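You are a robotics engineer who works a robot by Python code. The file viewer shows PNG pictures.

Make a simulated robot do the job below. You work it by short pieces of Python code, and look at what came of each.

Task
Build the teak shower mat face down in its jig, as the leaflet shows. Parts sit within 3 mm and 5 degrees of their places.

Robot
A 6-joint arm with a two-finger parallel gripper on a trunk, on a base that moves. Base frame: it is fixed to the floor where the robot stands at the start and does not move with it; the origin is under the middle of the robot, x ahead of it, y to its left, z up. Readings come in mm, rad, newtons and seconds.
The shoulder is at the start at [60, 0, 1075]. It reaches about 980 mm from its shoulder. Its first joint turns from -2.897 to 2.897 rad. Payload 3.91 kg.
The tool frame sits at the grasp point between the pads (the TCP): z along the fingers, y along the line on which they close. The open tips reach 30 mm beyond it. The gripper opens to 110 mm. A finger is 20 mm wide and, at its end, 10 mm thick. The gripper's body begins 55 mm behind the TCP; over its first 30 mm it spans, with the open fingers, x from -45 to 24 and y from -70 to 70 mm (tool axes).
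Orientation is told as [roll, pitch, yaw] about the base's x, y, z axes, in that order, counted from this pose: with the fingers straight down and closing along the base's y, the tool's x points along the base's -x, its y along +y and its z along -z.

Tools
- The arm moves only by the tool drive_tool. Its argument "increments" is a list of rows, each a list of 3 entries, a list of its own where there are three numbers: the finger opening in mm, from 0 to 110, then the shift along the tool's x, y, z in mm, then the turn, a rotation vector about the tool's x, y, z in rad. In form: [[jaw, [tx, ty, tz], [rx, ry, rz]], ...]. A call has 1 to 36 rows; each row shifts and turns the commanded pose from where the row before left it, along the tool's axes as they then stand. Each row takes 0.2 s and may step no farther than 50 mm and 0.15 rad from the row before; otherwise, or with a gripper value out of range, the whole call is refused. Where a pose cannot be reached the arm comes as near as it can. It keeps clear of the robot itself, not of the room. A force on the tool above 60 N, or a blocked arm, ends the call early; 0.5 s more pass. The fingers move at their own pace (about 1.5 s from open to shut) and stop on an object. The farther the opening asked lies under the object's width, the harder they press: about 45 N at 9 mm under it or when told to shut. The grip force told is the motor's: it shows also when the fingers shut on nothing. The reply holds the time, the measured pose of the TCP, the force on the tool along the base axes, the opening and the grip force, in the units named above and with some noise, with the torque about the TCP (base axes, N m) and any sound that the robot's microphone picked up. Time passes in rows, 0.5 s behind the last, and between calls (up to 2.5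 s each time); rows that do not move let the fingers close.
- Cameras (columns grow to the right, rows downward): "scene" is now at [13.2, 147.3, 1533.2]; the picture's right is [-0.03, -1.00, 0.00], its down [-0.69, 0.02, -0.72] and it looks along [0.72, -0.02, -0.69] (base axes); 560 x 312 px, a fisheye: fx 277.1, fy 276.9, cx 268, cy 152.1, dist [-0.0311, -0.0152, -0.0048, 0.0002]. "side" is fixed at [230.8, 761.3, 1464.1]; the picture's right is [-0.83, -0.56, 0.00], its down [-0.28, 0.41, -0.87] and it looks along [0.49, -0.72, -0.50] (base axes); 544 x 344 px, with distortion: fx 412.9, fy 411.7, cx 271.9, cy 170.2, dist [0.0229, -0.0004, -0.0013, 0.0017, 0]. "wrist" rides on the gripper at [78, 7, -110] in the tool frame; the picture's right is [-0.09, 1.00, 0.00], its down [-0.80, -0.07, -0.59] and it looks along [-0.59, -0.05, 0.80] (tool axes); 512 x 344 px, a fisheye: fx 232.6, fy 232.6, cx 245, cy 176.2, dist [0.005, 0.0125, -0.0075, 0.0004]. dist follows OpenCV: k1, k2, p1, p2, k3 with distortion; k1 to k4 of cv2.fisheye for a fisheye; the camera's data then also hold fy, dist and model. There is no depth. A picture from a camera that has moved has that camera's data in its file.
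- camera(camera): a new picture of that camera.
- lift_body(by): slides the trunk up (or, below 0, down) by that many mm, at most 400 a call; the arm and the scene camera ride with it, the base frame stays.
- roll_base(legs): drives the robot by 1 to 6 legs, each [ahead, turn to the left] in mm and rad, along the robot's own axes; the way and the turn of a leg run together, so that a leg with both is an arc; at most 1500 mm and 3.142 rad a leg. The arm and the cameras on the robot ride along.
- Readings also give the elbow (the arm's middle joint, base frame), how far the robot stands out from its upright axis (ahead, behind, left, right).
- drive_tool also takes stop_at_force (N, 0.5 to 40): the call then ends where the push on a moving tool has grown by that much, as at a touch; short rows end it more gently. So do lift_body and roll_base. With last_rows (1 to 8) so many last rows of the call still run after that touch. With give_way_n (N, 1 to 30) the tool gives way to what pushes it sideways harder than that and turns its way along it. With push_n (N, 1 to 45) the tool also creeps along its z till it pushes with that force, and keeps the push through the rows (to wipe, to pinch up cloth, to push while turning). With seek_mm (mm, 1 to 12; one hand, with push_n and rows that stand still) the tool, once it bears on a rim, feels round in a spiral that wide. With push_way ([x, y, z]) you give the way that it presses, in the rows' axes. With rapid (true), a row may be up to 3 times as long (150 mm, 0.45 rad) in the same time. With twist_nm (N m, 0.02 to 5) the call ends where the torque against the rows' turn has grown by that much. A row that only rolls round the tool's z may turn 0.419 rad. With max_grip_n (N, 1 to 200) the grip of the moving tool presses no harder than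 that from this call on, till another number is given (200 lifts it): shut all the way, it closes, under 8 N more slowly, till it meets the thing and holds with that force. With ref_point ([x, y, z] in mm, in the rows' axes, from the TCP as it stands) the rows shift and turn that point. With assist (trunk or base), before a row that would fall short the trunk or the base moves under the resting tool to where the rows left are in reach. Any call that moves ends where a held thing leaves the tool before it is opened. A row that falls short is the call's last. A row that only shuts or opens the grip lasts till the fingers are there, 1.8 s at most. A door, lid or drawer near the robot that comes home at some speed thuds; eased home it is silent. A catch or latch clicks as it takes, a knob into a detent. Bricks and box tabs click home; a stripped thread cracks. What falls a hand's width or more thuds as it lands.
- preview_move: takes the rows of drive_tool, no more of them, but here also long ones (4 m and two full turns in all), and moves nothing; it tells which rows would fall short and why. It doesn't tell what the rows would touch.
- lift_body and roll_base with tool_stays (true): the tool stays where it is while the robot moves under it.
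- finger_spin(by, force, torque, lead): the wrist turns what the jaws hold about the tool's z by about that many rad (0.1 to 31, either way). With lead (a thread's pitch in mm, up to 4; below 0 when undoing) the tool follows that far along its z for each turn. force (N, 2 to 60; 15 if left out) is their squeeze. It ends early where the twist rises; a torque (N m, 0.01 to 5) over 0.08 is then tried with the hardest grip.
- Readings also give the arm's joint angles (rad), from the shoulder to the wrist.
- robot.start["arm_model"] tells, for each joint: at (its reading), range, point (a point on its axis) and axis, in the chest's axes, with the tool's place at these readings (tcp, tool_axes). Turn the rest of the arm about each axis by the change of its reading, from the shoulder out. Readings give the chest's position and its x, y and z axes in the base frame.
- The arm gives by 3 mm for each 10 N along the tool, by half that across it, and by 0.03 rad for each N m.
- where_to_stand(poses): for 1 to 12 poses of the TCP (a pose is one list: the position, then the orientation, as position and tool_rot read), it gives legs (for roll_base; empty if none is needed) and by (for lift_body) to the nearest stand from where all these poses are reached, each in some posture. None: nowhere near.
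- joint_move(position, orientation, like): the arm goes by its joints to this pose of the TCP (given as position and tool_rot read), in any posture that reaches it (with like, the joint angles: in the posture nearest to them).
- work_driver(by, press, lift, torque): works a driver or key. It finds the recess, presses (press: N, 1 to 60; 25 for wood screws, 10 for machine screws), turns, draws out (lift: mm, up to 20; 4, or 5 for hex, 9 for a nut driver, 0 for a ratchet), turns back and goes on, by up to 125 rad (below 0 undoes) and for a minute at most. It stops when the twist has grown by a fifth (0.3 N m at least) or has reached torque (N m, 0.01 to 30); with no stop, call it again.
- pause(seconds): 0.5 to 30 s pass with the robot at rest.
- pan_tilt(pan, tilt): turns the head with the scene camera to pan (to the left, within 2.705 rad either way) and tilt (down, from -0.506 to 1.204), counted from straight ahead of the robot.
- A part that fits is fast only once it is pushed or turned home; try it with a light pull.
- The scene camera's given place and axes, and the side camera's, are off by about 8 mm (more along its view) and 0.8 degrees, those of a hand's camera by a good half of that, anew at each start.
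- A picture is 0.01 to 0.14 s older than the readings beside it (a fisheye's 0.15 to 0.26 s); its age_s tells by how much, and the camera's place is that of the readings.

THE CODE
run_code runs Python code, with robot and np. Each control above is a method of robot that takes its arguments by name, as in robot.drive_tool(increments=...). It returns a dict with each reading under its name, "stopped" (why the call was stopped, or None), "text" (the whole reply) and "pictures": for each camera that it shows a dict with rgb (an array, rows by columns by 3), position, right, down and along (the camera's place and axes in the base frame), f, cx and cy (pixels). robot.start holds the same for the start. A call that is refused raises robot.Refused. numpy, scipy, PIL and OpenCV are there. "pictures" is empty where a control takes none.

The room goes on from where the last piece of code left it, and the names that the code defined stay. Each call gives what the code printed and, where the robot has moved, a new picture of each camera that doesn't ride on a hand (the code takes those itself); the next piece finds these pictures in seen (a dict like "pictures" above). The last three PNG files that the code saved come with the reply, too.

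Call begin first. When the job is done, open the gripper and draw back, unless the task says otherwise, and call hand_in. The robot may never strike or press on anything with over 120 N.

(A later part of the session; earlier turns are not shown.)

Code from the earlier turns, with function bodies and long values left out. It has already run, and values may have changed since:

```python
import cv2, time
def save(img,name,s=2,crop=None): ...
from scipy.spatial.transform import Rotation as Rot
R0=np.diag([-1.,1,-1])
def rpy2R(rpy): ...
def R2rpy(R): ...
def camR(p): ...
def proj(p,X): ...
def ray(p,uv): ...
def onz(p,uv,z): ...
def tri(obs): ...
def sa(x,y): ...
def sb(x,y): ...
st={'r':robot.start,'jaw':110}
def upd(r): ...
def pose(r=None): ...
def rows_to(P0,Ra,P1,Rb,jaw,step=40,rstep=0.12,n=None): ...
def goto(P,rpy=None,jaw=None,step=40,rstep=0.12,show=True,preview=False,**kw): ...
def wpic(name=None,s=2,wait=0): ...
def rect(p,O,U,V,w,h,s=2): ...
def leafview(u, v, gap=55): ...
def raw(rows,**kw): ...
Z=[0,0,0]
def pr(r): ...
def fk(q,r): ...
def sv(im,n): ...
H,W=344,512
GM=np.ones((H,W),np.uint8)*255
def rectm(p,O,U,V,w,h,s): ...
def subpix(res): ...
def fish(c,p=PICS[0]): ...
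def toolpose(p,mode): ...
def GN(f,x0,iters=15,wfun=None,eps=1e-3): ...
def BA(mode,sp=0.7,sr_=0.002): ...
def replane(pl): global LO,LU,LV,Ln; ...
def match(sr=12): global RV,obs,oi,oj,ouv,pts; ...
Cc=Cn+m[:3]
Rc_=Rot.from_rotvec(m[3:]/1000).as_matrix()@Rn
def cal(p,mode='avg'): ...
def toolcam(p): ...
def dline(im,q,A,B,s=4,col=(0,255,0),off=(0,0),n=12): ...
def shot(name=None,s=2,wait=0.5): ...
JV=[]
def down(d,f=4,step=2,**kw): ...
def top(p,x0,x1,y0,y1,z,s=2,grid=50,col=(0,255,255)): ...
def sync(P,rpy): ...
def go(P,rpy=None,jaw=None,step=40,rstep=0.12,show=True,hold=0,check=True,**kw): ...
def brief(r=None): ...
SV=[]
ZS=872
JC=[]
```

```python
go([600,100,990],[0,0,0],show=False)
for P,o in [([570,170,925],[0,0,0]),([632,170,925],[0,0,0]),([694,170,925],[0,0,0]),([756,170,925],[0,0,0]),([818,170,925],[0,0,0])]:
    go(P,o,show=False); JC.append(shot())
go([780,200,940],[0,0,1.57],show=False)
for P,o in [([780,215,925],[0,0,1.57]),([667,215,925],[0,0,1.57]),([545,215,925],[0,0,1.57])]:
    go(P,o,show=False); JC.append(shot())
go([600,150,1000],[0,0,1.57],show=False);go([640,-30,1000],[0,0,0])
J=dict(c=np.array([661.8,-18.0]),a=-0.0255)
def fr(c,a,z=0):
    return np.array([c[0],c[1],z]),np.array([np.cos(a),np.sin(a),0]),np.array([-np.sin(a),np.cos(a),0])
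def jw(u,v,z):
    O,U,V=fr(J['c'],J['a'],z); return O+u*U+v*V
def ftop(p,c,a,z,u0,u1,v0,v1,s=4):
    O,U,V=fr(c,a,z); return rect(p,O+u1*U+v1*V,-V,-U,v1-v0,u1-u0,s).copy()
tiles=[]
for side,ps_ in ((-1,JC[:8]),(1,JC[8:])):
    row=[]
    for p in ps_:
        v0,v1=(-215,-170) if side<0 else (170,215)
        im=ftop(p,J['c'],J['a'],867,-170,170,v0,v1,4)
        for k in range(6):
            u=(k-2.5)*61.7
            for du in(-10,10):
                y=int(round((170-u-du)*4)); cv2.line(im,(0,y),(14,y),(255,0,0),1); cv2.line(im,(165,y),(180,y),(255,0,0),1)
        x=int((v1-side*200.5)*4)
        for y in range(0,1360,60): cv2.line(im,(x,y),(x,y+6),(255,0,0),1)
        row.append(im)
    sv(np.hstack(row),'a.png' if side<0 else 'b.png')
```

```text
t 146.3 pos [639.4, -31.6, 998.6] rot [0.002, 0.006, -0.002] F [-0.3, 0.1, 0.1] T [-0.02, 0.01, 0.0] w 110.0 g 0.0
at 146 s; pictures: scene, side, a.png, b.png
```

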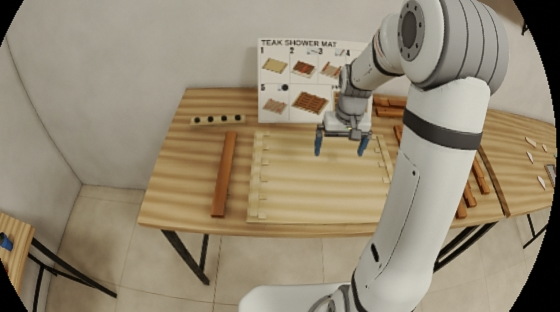

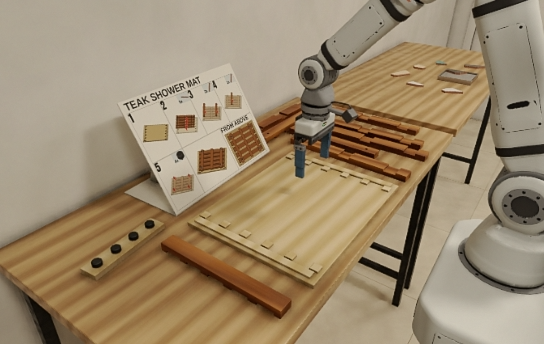

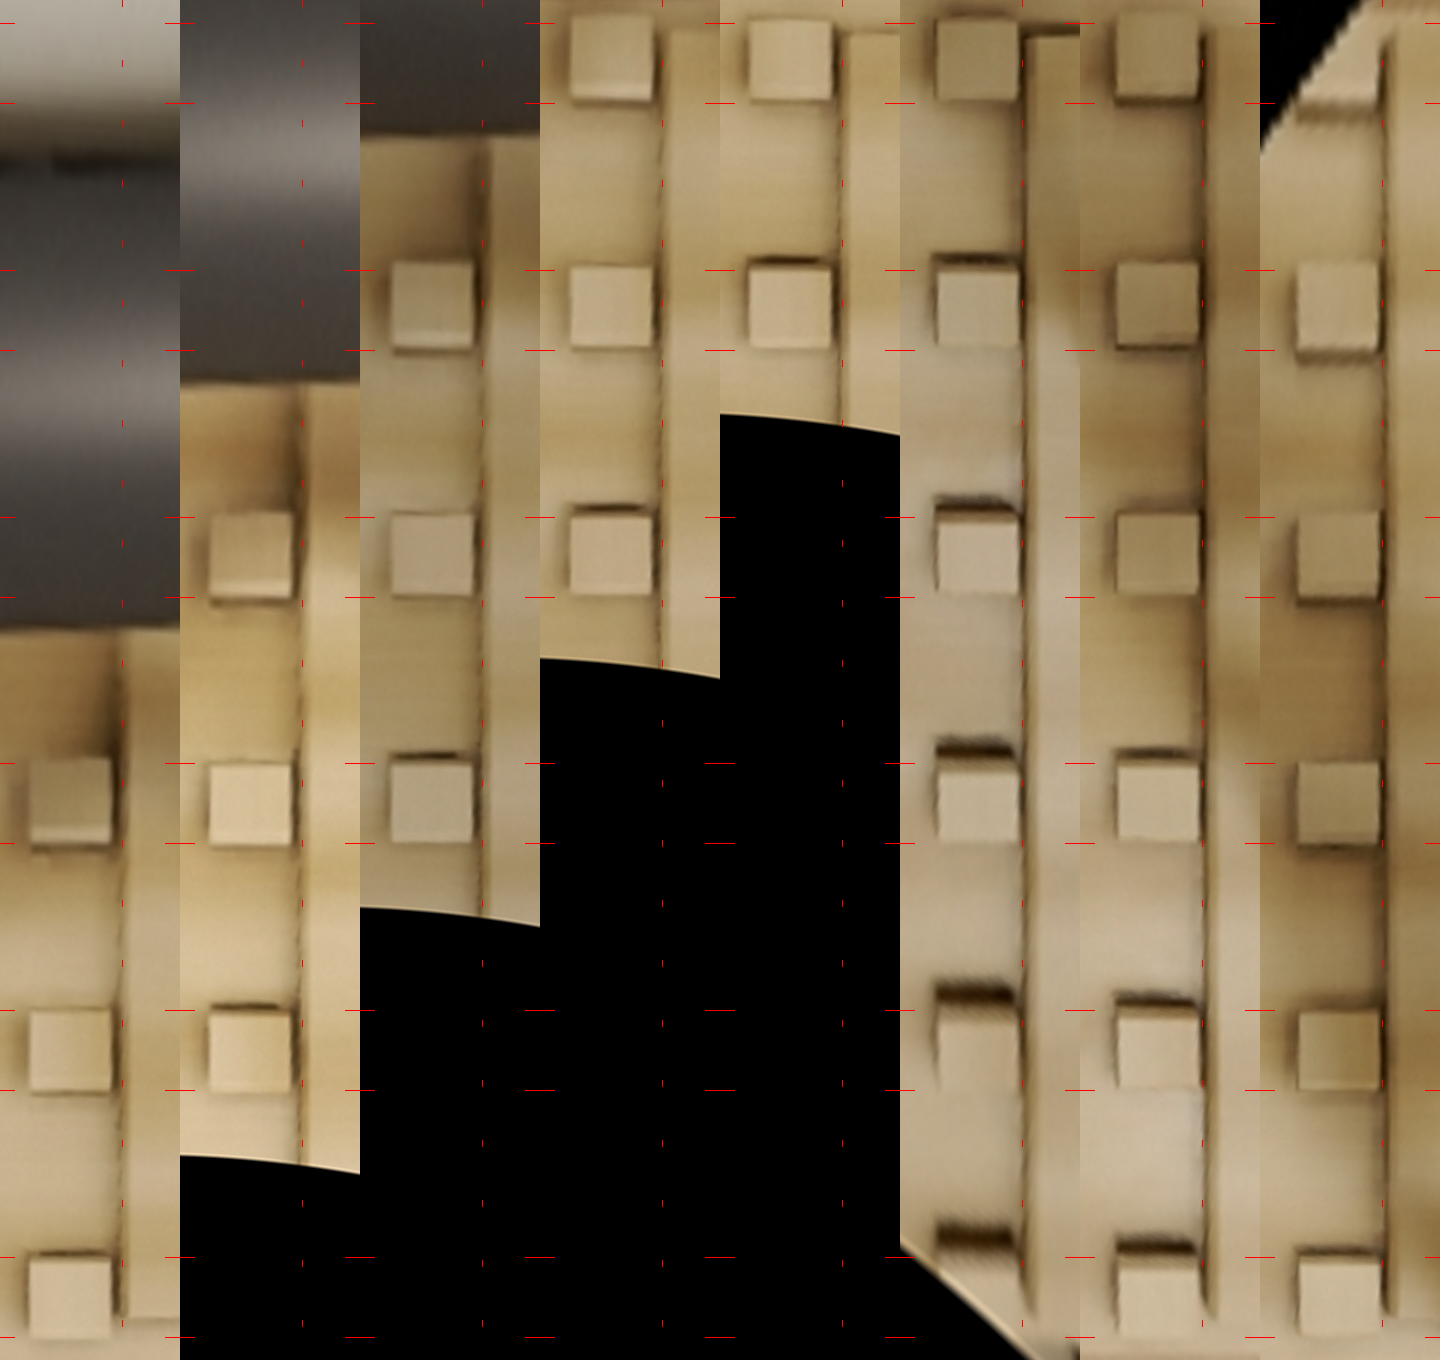

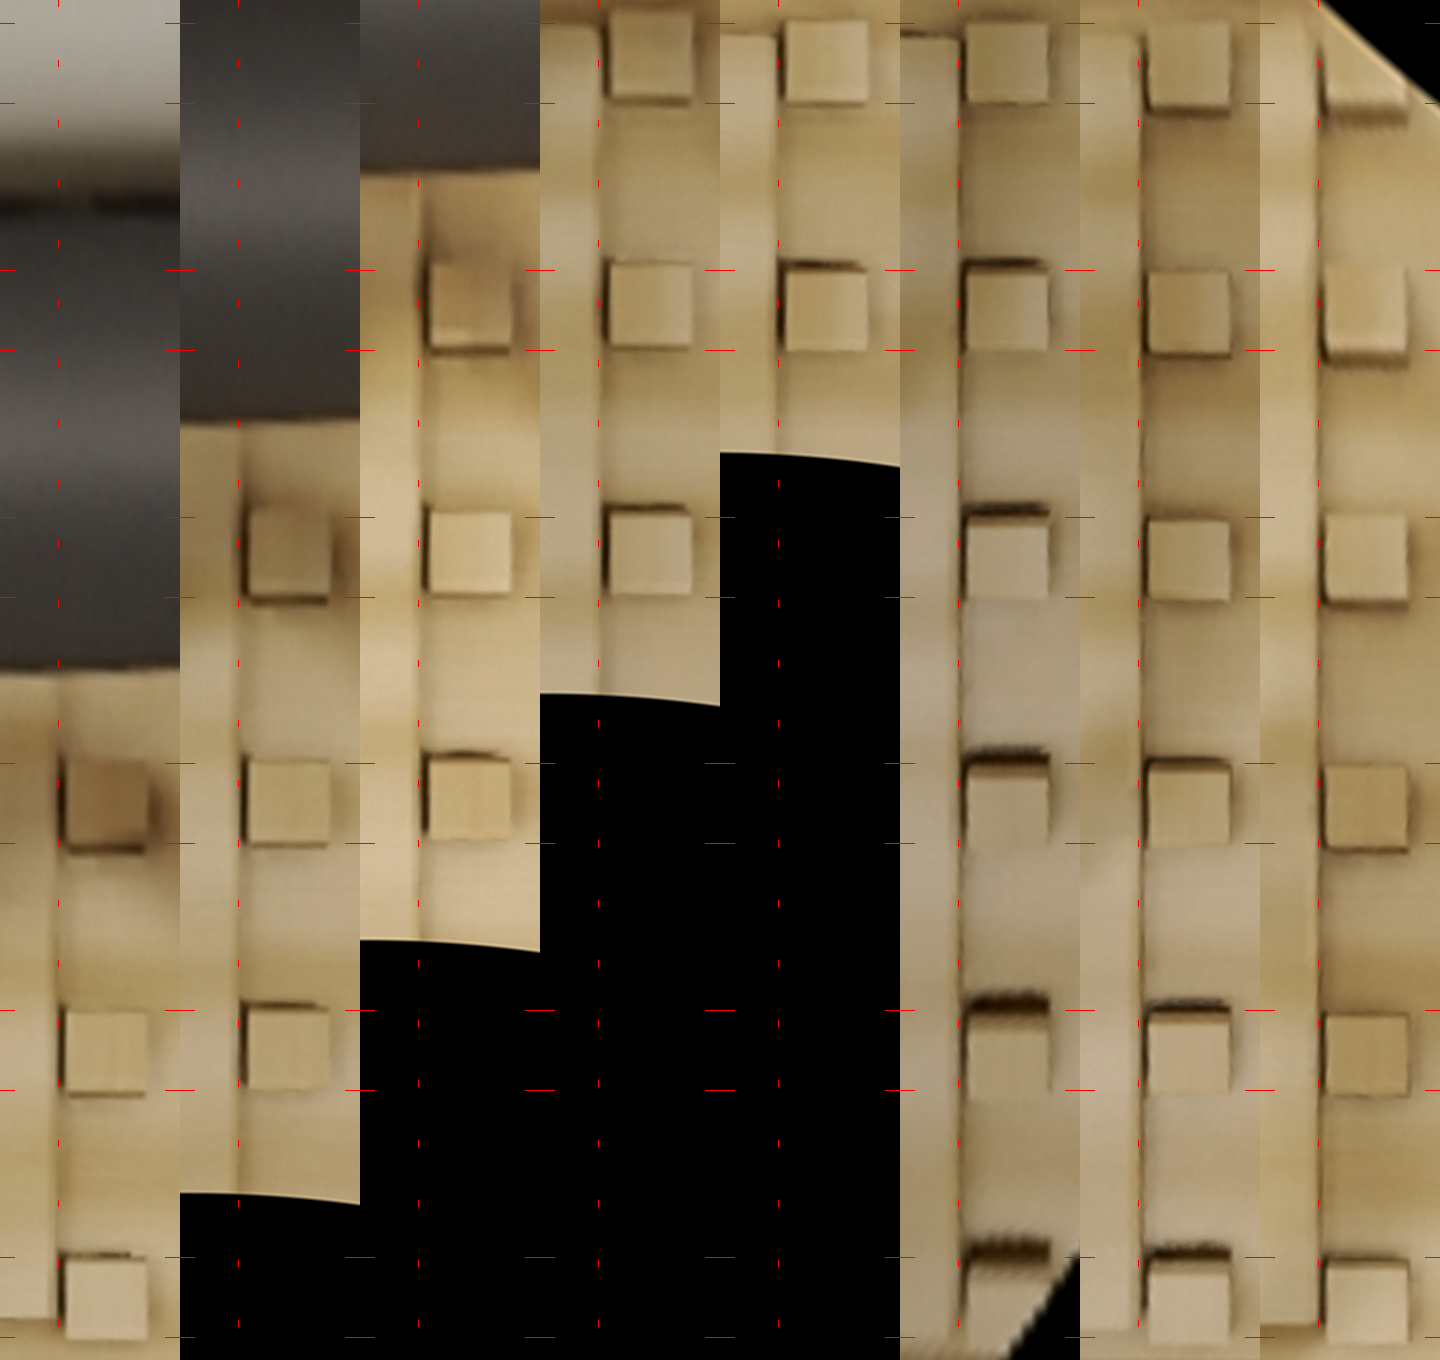

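```python
J=dict(c=np.array([662.2,-17.7]),a=-0.0245)
def touch(x,y,zexp,yaw=0,f=3):
    go([x,y,zexp+30+30],[0,0,yaw],jaw=0,show=False)
    go([x,y,zexp+30+8],show=False)
    r=go([x,y,zexp+30-10],step=1.0,stop_at_force=f,show=False)
    upd(robot.pause(seconds=0.6)); brief()
    p=cal(wpic()); z=p['P'][2]-30; print('touch',p['P'],'z',z)
    go([x,y,zexp+30+40],show=False); return z
go([540,-390,1000],[0,0,0],jaw=0,show=False,hold=3)
zt=touch(540,-390,853)
zs=touch(600,-317,874)
zn=touch(676,-322,870,yaw=-0.065)
zr=touch(700,-387,875)
print(zt,zs,zn,zr)
```

```text
t 154.1 pos [541.2, -392.0, 879.3] rot [0.001, 0.002, -0.004] F [-0.2, 0.3, 0.8] T [0.0, -0.02, 0.0] w 0.0 g 34.4 STOP: stopped in row 14: the force on the tool changed by as much as was asked; the commanded pose now lies on the row's line, as far along as the tool got
t 154.7 pos [541.2, -392.0, 879.3] rot [0.001, 0.002, -0.004] F [-0.7, -0.9, 0.8] T [0.0, -0.03, -0.01] w 0.0 g 34.7 
    ['mean force: [-0.07, -0.33, 1.17]']
touch [ 540.75 -392.08  879.83] z 849.8310248168311
t 161.0 pos [602.4, -319.1, 900.4] rot [0.001, 0.002, -0.003] F [0.3, 0.7, -0.3] T [0.01, -0.01, 0.03] w 0.0 g 34.4 STOP: stopped in row 16: the force on the tool changed by as much as was asked; the commanded pose now lies on the row's line, as far along as the tool got
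t 161.6 pos [602.4, -319.1, 900.4] rot [0.001, 0.002, -0.003] F [-0.2, 0.1, 1.5] T [0.04, 0.01, 0.0] w 0.0 g 34.7 
    ['mean force: [-0.09, -0.23, 0.7]']
touch [ 601.97 -318.91  900.18] z 870.1825740862279
t 167.9 pos [677.2, -324.4, 892.4] rot [0.0, 0.003, -0.064] F [-0.2, 0.2, 0.1] T [-0.01, -0.01, 0.01] w 0.0 g 34.6 STOP: stopped in row 18: the force on the tool changed by as much as was asked; the commanded pose now lies on the row's line, as far along as the tool got
t 168.5 pos [677.2, -324.4, 892.4] rot [0.0, 0.003, -0.063] F [-0.2, -0.7, 0.6] T [-0.01, -0.01, -0.04] w 0.0 g 34.5 
    ['mean force: [-0.07, -0.08, 0.85]']
touch [ 677.07 -323.67  893.04] z 863.035331456283
t 174.4 pos [700.8, -388.0, 902.0] rot [-0.001, 0.003, 0.001] F [0.1, -0.7, 0.8] T [-0.01, -0.01, 0.01] w 0.0 g 34.9 STOP: stopped in row 15: the force on the tool changed by as much as was asked; the commanded pose now lies on the row's line, as far along as the tool got
t 175.0 pos [700.8, -388.0, 902.0] rot [-0.001, 0.003, 0.001] F [-0.2, 0.4, 0.5] T [-0.04, -0.01, -0.01] w 0.0 g 34.9 
    ['mean force: [-0.13, 0.16, 0.99]']
touch [ 701.24 -388.22  901.37] z 871.3714850812416
849.8310248168311 870.1825740862279 863.035331456283 871.3714850812416
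at 176 s; pictures: scene, side
```

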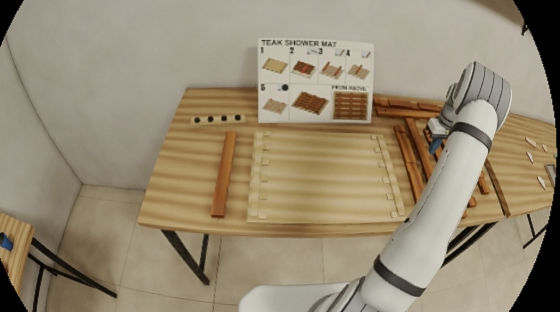

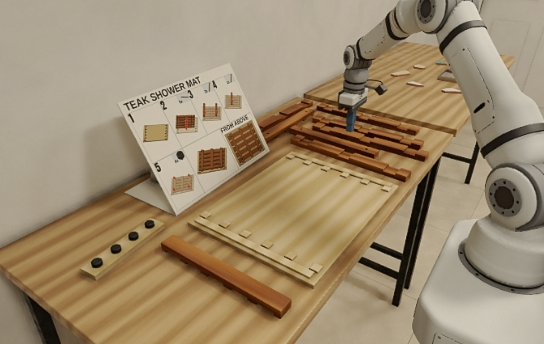

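```python
def holec(p,x,y,z,R=9,s=6):
    im=rect(p,[x+R,y+R,z],[0,-1,0],[-1,0,0],2*R,2*R,s).astype(float)[...,0]
    bg=np.median(np.r_[im[0],im[-1],im[:,0],im[:,-1]]); th=(bg+im.min())/2
    w=np.clip((th-im)/(0.25*(bg-im.min()))+.5,0,1); w[w<0.02]=0
    yy,xx=np.mgrid[:im.shape[0],:im.shape[1]]
    return np.array([x+R-(w*yy).sum()/w.sum()/s,y+R-(w*xx).sum()/w.sum()/s,z]),2*np.sqrt(w.sum()/np.pi)/s
HV=[]
go([700,-388,960],[0,0,0],jaw=110,show=False,hold=3)
for P,o in [([620,-383,930],[0,0,0]),([715,-383,930],[0,0,0]),([636,-383,950],[0,0,1.57]),([636,-383,950],[0,0,-1.57]),([636,-383,950],[0,0,0])]:
    go(P,o,show=False); HV.append(shot())
ob=[]
for p in HV+[SV[0],SV[1],SV[3]]:
    X,d=holec(p,636.5,-383,873); ob.append((p,proj(p,X)[0])); print(X,d,p['position'])
print(tri(ob)); print(tri(ob[:5]))
```

```text
[ 635.34 -382.88  873.  ] 8.175883811466258 [ 545.04 -376.07 1036.27]
[ 635.72 -382.68  873.  ] 8.158751470991437 [ 639.4  -375.15 1036.2 ]
[ 635.21 -384.59  873.  ] 7.97735984038659 [ 628.4  -461.28 1055.27]
[ 636.18 -383.38  873.  ] 8.101389268879492 [ 644.34 -308.41 1055.6 ]
[ 635.67 -383.08  873.  ] 7.965645613775076 [ 560.01 -377.3  1055.69]
[ 637.3  -382.42  873.  ] 7.609470306250781 [ 465.48 -341.84 1136.72]
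[ 636.2  -383.12  873.  ] 7.538355453773602 [ 583.23 -341.94 1137.31]
[ 636.16 -382.61  873.  ] 7.713854045578337 [ 623.93 -471.33 1135.07]
(array([ 635.98, -383.06,  872.88]), [array([-0.2,  0.6]), array([-0.5,  0.4]), array([-0.7,  1.7]), array([-0.3, -0.4]), array([0.1, 0.3]), array([-0.6, -0.8]), array([ 0. , -0.2]), array([-0.4, -0.2])])
(array([ 635.83, -383.3 ,  871.87]), [array([-0.5, -0.1]), array([-0.9,  0.3]), array([-0.6,  0.9]), array([-0.4, -0.6]), array([-0.2, -0.3])])
at 194 s; pictures: scene, side
```

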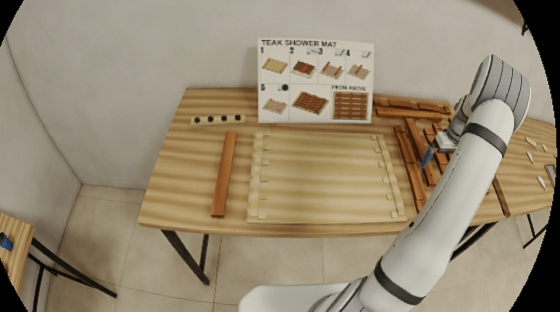

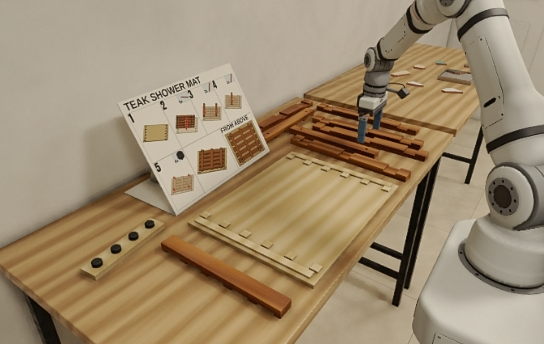

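```python
from scipy.ndimage import gaussian_filter1d as gf1
def sample(p,X):
    uv=proj(p,X.reshape(-1,3)).astype(np.float32).reshape(X.shape[:-1]+(2,))
    im=cv2.remap(p['rgb'].astype(np.float32),uv[...,0],uv[...,1],cv2.INTER_CUBIC)
    m=cv2.remap(p.get('mask',GM),uv[...,0],uv[...,1],cv2.INTER_NEAREST)>0
    return im,m
def grid(O,U,V,us,vs): return O+us[:,None,None]*U+vs[None,:,None]*V
def teak(im): return (im[...,0]-im[...,1])/(im[...,0]+im[...,1]+20)
def peak(g,xs):
    i=int(np.argmax(g))
    if i==0 or i==len(g)-1: return np.nan
    return xs[i]+(xs[1]-xs[0])*0.5*(g[i-1]-g[i+1])/(g[i-1]-2*g[i]+g[i+1])
def sides(p,O,U,V,u,hw_,du=6,rng=5):
    res=[]
    for sg in(-1,1):
        vs=sg*(hw_+np.arange(-rng,rng+.01,0.2)); im,m=sample(p,grid(O,U,V,np.arange(u-du,u+du+.1,0.7),vs))
        if not m.all(): return None
        t=gf1(teak(im.mean(0)),2.5); res.append(peak(-np.gradient(t),vs))
    return res
def fitline(views,c,a,z,hw_,stations,verbose=True,rng=5):
    c=np.array(c,float)
    for it in range(2):
        O,U,V=fr(c,a,z); D_=[]
        for p in views:
            for u in stations:
                if abs((O+u*U-p['position'])@U)>170: continue
                e=sides(p,O,U,V,u,hw_,rng=rng)
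                if e is not None and np.isfinite(e).all() and abs(e[1]-e[0]-2*hw_)<2.5: D_.append((u,np.mean(e),e[1]-e[0]))
        D_=np.array(D_); k=np.polyfit(D_[:,0],D_[:,1],1); res=D_[:,1]-np.polyval(k,D_[:,0])
        g=abs(res)<max(0.8,2.5*np.median(abs(res))); k=np.polyfit(D_[g,0],D_[g,1],1)
        c=c+k[1]*V[:2]; a=a+k[0]
    if verbose: print('line',c,round(a,4),'n',g.sum(),'/',len(D_),'u',D_[g,0].min(),D_[g,0].max(),'res',res[g].std().round(2),'width',np.median(D_[:,2]).round(2))
    return c,a
def show_part(p,c,a,z,L,hw_,marks=(),u0=None,u1=None,s=4):
    u0=-L/2-10 if u0 is None else u0; u1=L/2+10 if u1 is None else u1
    im=ftop(p,c,a,z,u0,u1,-hw_-22,hw_+22,s)
    for v in(-hw_,hw_):
        x=int(round((hw_+22-v)*s))
        for y in range(0,im.shape[0],30): cv2.line(im,(x,y),(x,y+6),(0,255,255),1)
    for u in marks:
        y=int(round((u1-u)*s)); cv2.line(im,(int(14*s),y),(int(26*s),y),(0,255,255),1); cv2.line(im,(im.shape[1]-int(26*s),y),(im.shape[1]-int(14*s),y),(0,255,255),1)
    return im
SM=(-200,-167,-131,-18,18,131,167,200)
def over(c,a,u,z,v=-8):
    O,U,V=fr(c,a,z); return O+u*U+v*V
cA,aA=np.array([676,-322.]),-0.065
VA=[]
for u in(-75,0,75,150):
    go(over(cA,aA,u,950),[0,0,aA],show=False); VA.append(shot())
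cA,aA=fitline(VA,cA,aA,870.5,20,[-185,-115,-95,-75,-55,-35,35,55,75,95,115,185])
sv(np.hstack([show_part(p,cA,aA,870.5,400,20,SM,s=3) for p in VA]),'a.png')
sv(np.hstack([show_part(p,cA,aA,870.5,400,20,SM,-40,40,s=8) for p in VA[1:3]]),'b.png')
```

```text
line [ 676.01 -321.78] -0.0793 n 3 / 3 u -115.0 95.0 res 1.31 width 40.75
at 199 s; pictures: scene, side, a.png, b.png
```

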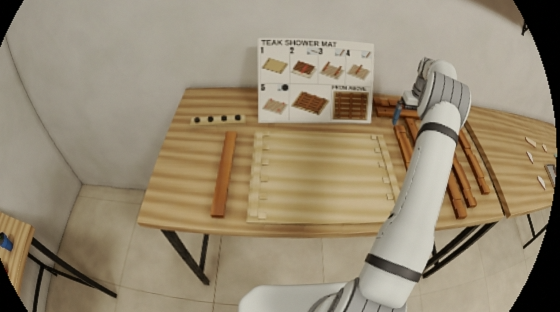

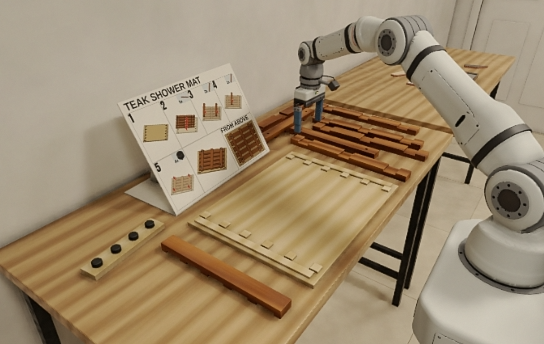

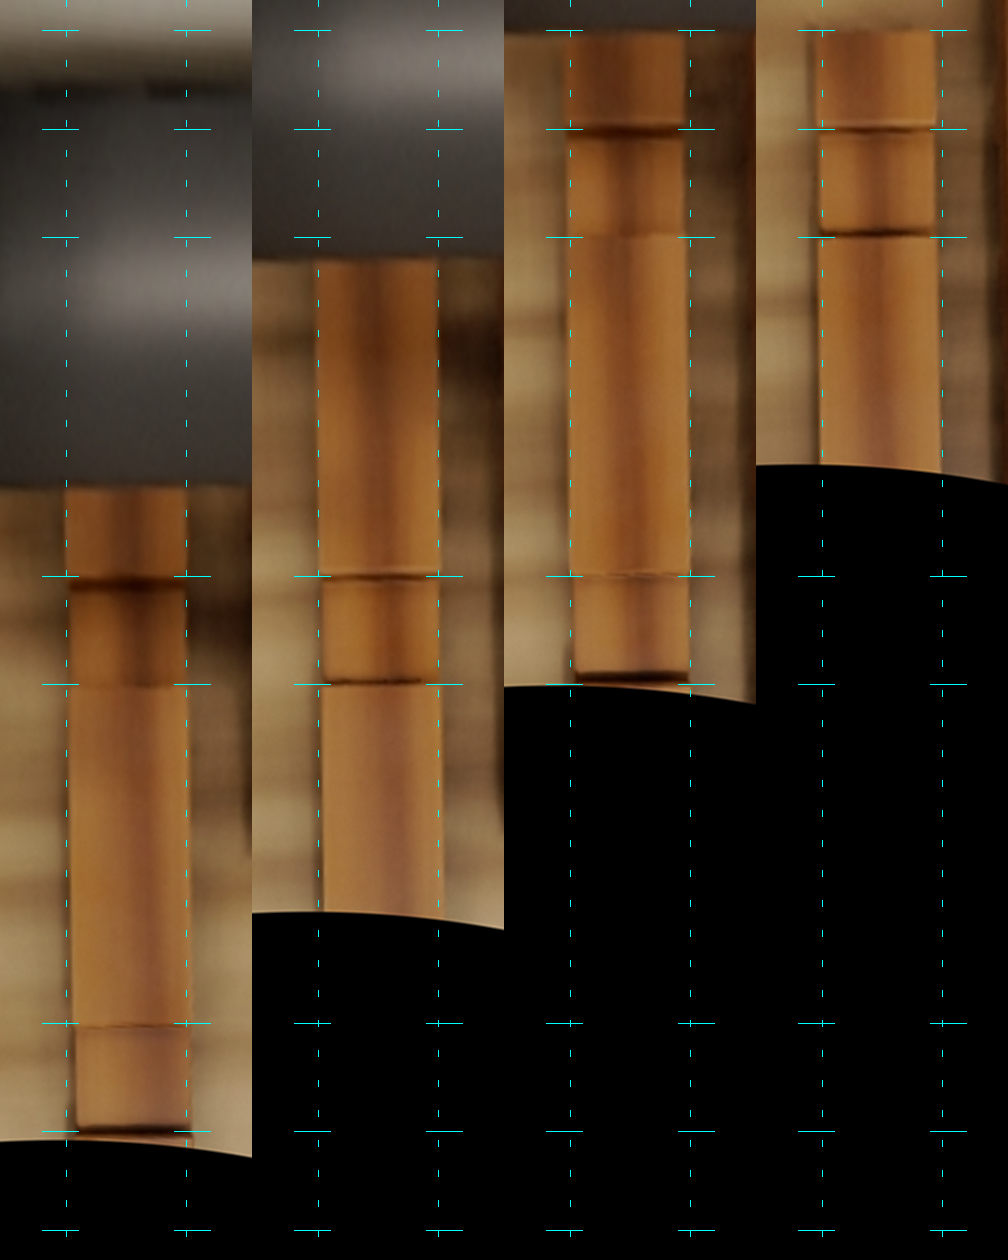

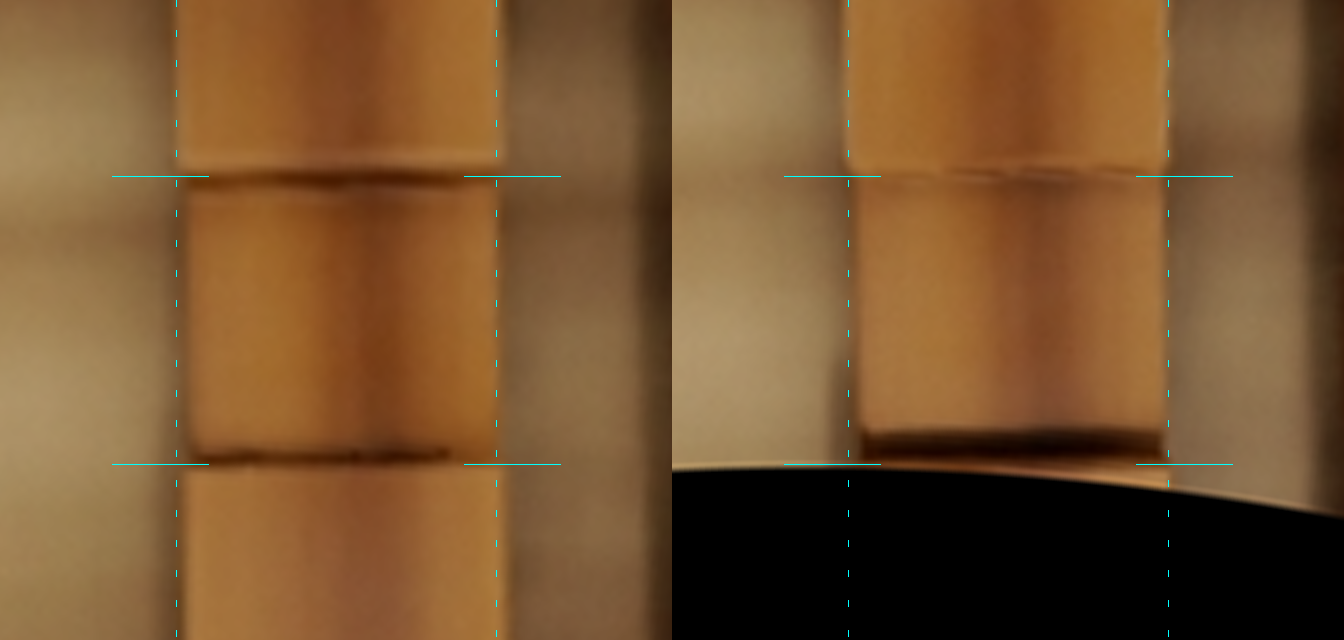

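```python
def teak(im): return im[...,0]-0.5*im[...,1]-0.75*im[...,2]
SST=[-185,-115,-95,-75,-55,-35,35,55,75,95,115,185]
cA,aA=fitline(VA,np.array([676,-322.]),-0.065,870.5,20,SST)
def uprof(p,c,a,z,u0,u1,hw_=14):
    O,U,V=fr(c,a,z); us=np.arange(u0,u1,0.2); im,m=sample(p,grid(O,U,V,us,np.arange(-hw_,hw_,1.)))
    return us,im.mean(1),m.all(1)
def plot(curves,name,w=1400,h=500,marks=()):
    im=np.full((h,w,3),255,np.uint8); x0=min(c[0].min() for c in curves);x1=max(c[0].max() for c in curves);y0=min(np.nanmin(c[1]) for c in curves);y1=max(np.nanmax(c[1]) for c in curves)
    cols=[(220,0,0),(0,150,0),(0,0,220),(200,120,0),(160,0,160),(0,160,160),(0,0,0)]
    for m in marks:
        x=int((m-x0)/(x1-x0)*(w-1)); cv2.line(im,(x,0),(x,h),(190,190,190),1); cv2.putText(im,str(m),(x+2,12),0,0.45,(0,0,0),1)
    for i,(x,y) in enumerate(curves):
        g=np.isfinite(y); P=np.c_[(x[g]-x0)/(x1-x0)*(w-1),h-10-(y[g]-y0)/(y1-y0)*(h-30)]
        cv2.polylines(im,[np.round(P*16).astype(np.int32)],False,cols[i%7],1,cv2.LINE_AA,4)
    if name: sv(im,name)
    return im
ims=[]
for u in(-149,0,149):
    cs=[]
    for p in VA:
        us,im,m=uprof(p,cA,aA,870.5,u-26,u+26)
        cs.append((us-u,np.where(m,im[:,0],np.nan)))
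    cs[0][1][0]=100
    ims.append(plot([c for c in cs if np.isfinite(c[1]).any()],None,h=330,marks=(-20,-19,-18,-17,-16,0,16,17,18,19,20)))
sv(np.vstack(ims),'b.png')
sv(np.hstack([show_part(p,cA,aA,870.5,400,20,SM,s=3) for p in VA]),'a.png')
```

```text
line [ 675.98 -322.23] -0.0644 n 20 / 21 u -115.0 185.0 res 0.29 width 40.67
at 199 s; pictures: b.png, a.png
```

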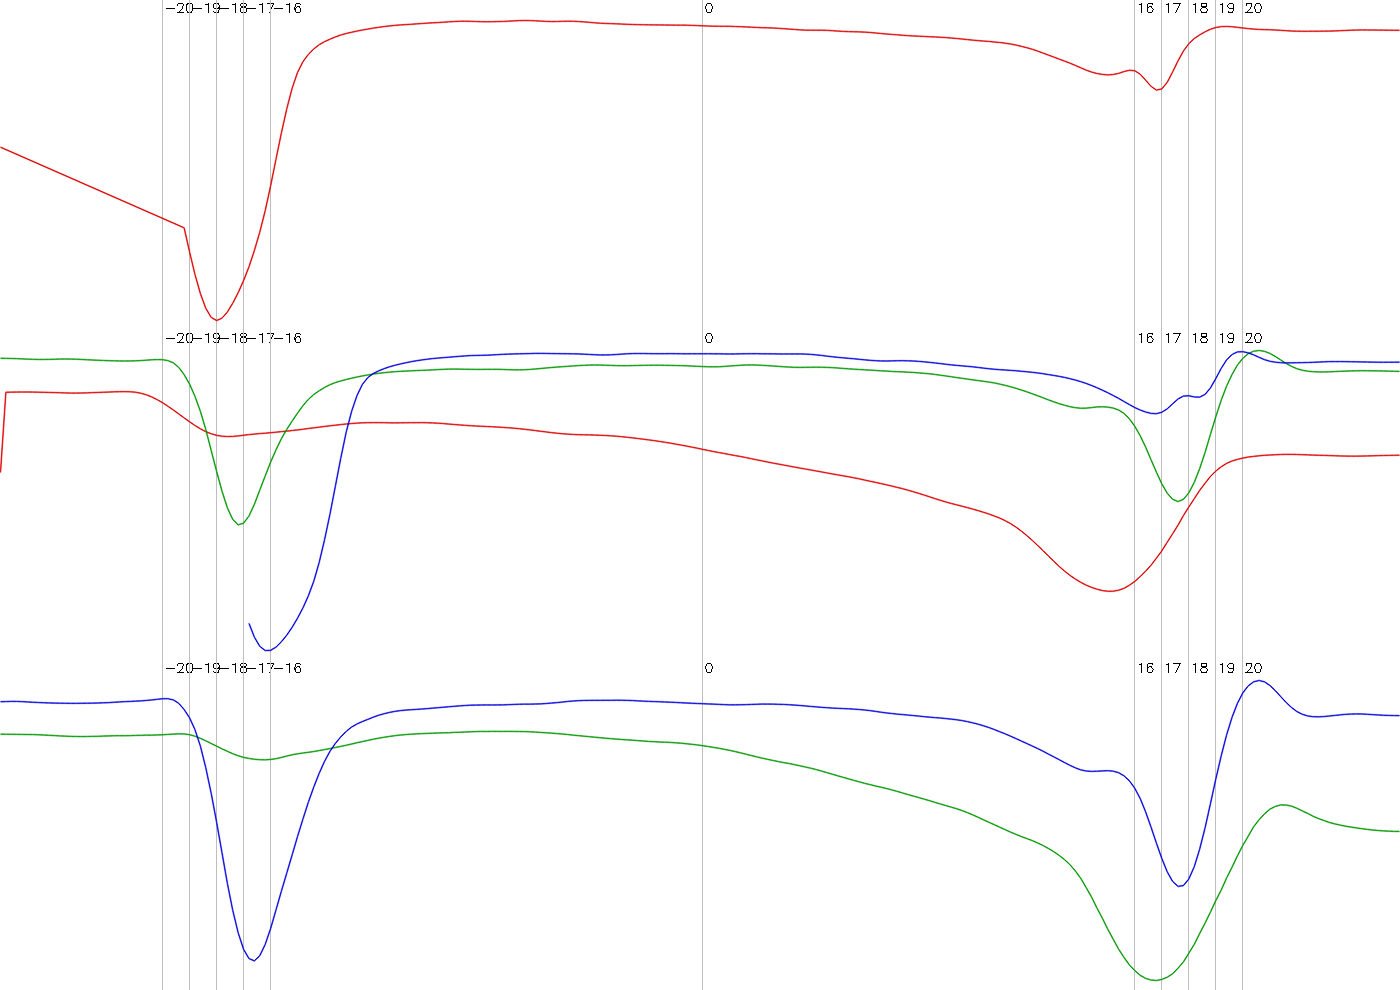

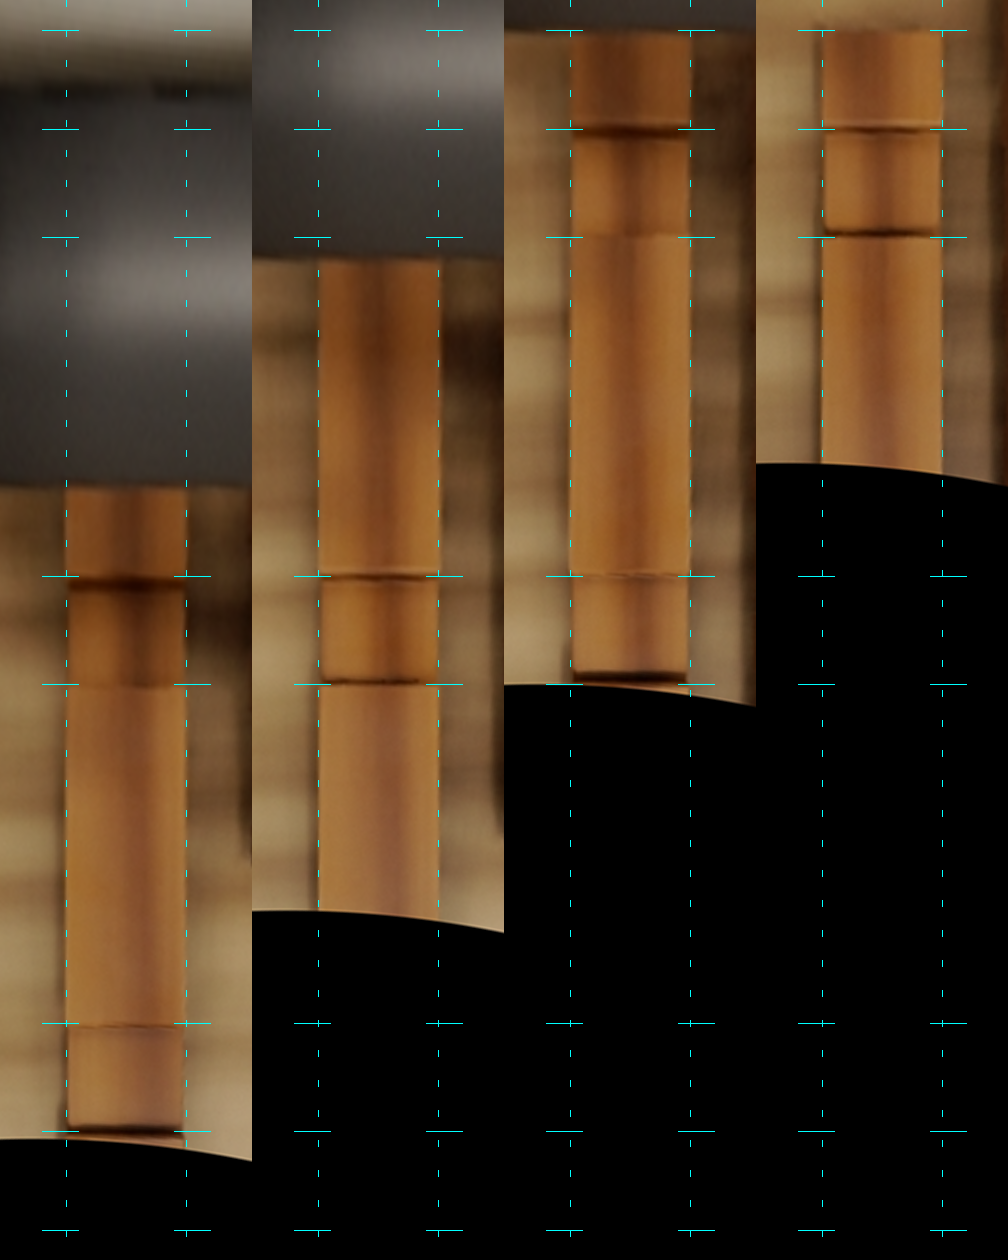

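```python
def meas(wait=0.5):
    p=shot(wait=wait); return p['P'],p['R'],p
def settle(P,R,tolp=0.6,tolr=0.003,n=4,zfix=True,verbose=True,gain=0.8):
    R=rpy2R(R) if np.ndim(R)==1 else R
    for i in range(n+1):
        Pm,Rm,p=meas(); e=np.array(P)-Pm; er=Rot.from_matrix(R@Rm.T).as_rotvec()
        if not zfix: e[2]=0
        if (np.abs(e[:2]).max()<tolp and abs(e[2])<1.0 and abs(er[2])<tolr and np.abs(er[:2]).max()<0.005) or i==n: break
        Pc,Rc=st['cmd']; go(Pc+gain*e,Rot.from_rotvec(gain*er).as_matrix()@Rc,show=False)
    if verbose: print('settled',i,'err',e,er*1000)
    return p
cA=cA+0.2*np.array([np.cos(aA),np.sin(aA)])
go([*cA,950],[0,0,aA],jaw=54,show=False,hold=3)
go([*cA,910],show=False)
p=settle([*cA,910],[0,0,aA])
r=go(st['cmd'][0]-[0,0,26.5],step=3,stop_at_force=5)
p=shot('a.png',3); print(p['P'],R2rpy(p['R'])*1000)
```

```text
settled 4 err [0.85 0.14 0.17] [1.73 0.22 4.43]
t 207.7 pos [676.8, -322.7, 884.0] rot [-0.001, 0.0, -0.069] F [-0.1, -0.2, 0.8] T [-0.01, 0.02, -0.03] w 53.9 g 0.1 
[ 676.34 -322.08  884.58] [ -0.61  -0.41 -69.65]
at 208 s; pictures: scene, side, a.png
```

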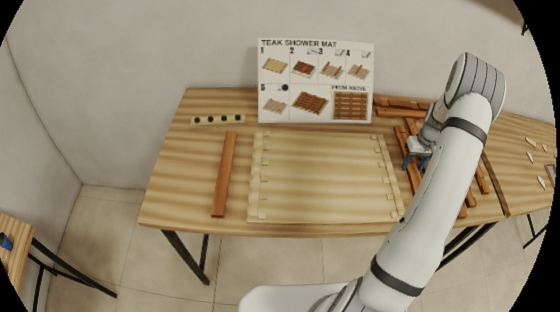

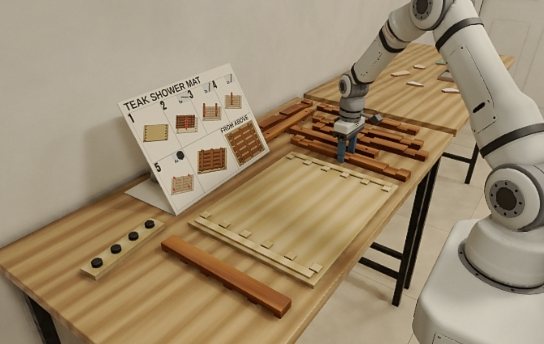

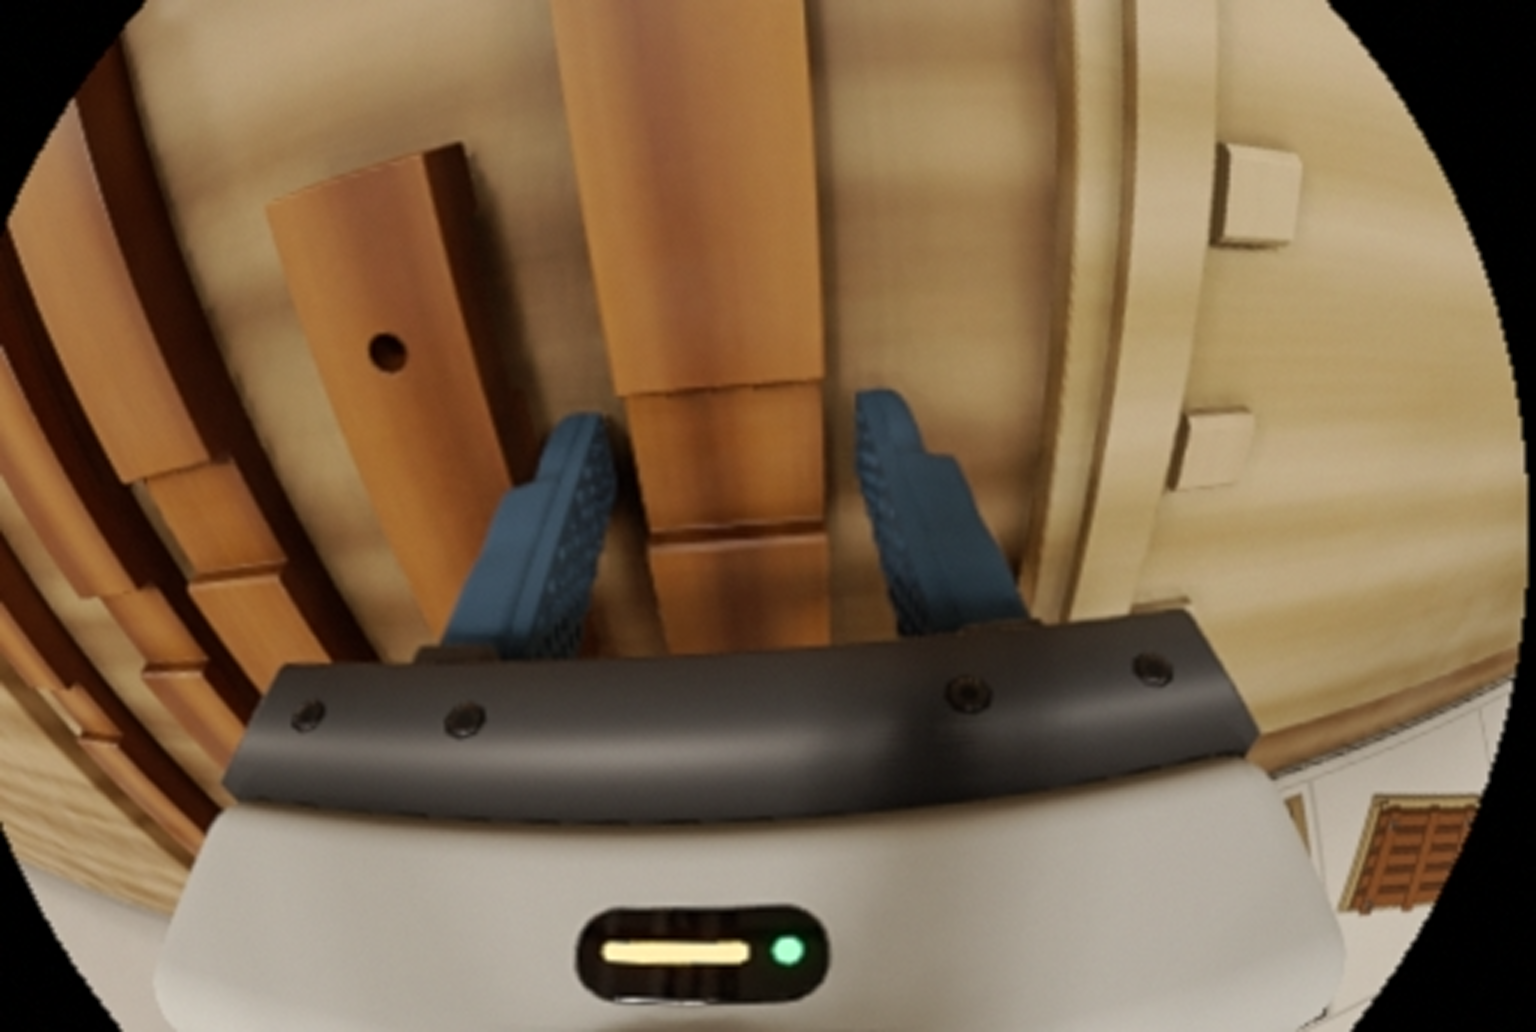

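```python
def grip(j,n=1,**kw):
    st['jaw']=j; r=raw([[j,Z,Z]]*n,**kw); brief(); return r
go(st['cmd'][0]-[0,0,1.5],show=False)
grip(25,2)
pg=shot(); print(pg['P'],R2rpy(pg['R'])*1000)
go(st['cmd'][0]+[0,0,15],step=5)
go(st['cmd'][0]+[0,0,50],step=15)
ph=shot(wait=1); brief()
GM0=np.ones((H,W),np.uint8)*255; GM0[:2]=0; GM0[212:]=0
def handcam(p):
    # camera in a 'hand frame' = tool frame turned so that x ahead(-x tool), y, z up
    q=dict(p); M=R0; q.update(position=M@Cc,right=M@Rc_[:,0],down=M@Rc_[:,1],along=M@Rc_[:,2],mask=GM0); return q
def inhand(p,ztop,hw_=20,marks=SM,stations=(-82,-72,-62,-52,-42,-32),name='a.png'):
    q=handcam(p); c,a=fitline([q],[0,0],0,ztop,hw_,stations)
    im=show_part(q,[0,0],0,ztop,400,hw_,marks,-95,45,s=7)
    us,pr_,m=uprof(q,[0,0],0,ztop,-28,28)
    return c,a,im,(us,pr_[:,0])
o1=inhand(pg,870.5-pg['P'][2]);o2=inhand(ph,870.5-pg['P'][2])
sv(np.hstack([o1[2],o2[2]]),'a.png'); plot([o1[3],o2[3]],'b.png',marks=(-20,-19,-18,-17,-16,0,16,17,18,19,20))
```

```text
t 209.7 pos [676.4, -322.3, 881.7] rot [-0.001, 0.0, -0.069] F [0.8, -0.4, 0.6] T [0.02, 0.01, 0.0] w 39.2 g 44.9 
    ['mean force: [0.24, -0.01, 0.17]']
[ 676.66 -322.52  882.02] [ -1.12  -0.19 -69.54]
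t 211.1 pos [675.3, -321.8, 897.0] rot [-0.001, -0.002, -0.069] F [0.2, -0.3, -2.2] T [0.02, -0.03, 0.0] w 39.2 g 45.0 
t 212.3 pos [675.5, -323.2, 948.9] rot [-0.001, -0.002, -0.069] F [0.8, 0.4, -1.4] T [0.0, 0.0, 0.05] w 39.2 g 45.2 
t 213.3 pos [675.7, -321.9, 947.8] rot [-0.001, 0.0, -0.069] F [0.4, 0.0, -2.3] T [-0.01, 0.01, -0.01] w 39.2 g 44.9 
    ['mean force: [0.54, 0.1, -1.95]']
line [0.   0.69] 0.001 n 5 / 5 u -72.0 -32.0 res 0.04 width 40.48
line [0.   0.44] -0.0016 n 5 / 5 u -72.0 -32.0 res 0.05 width 40.49
at 213 s; pictures: scene, side, a.png, b.png
```

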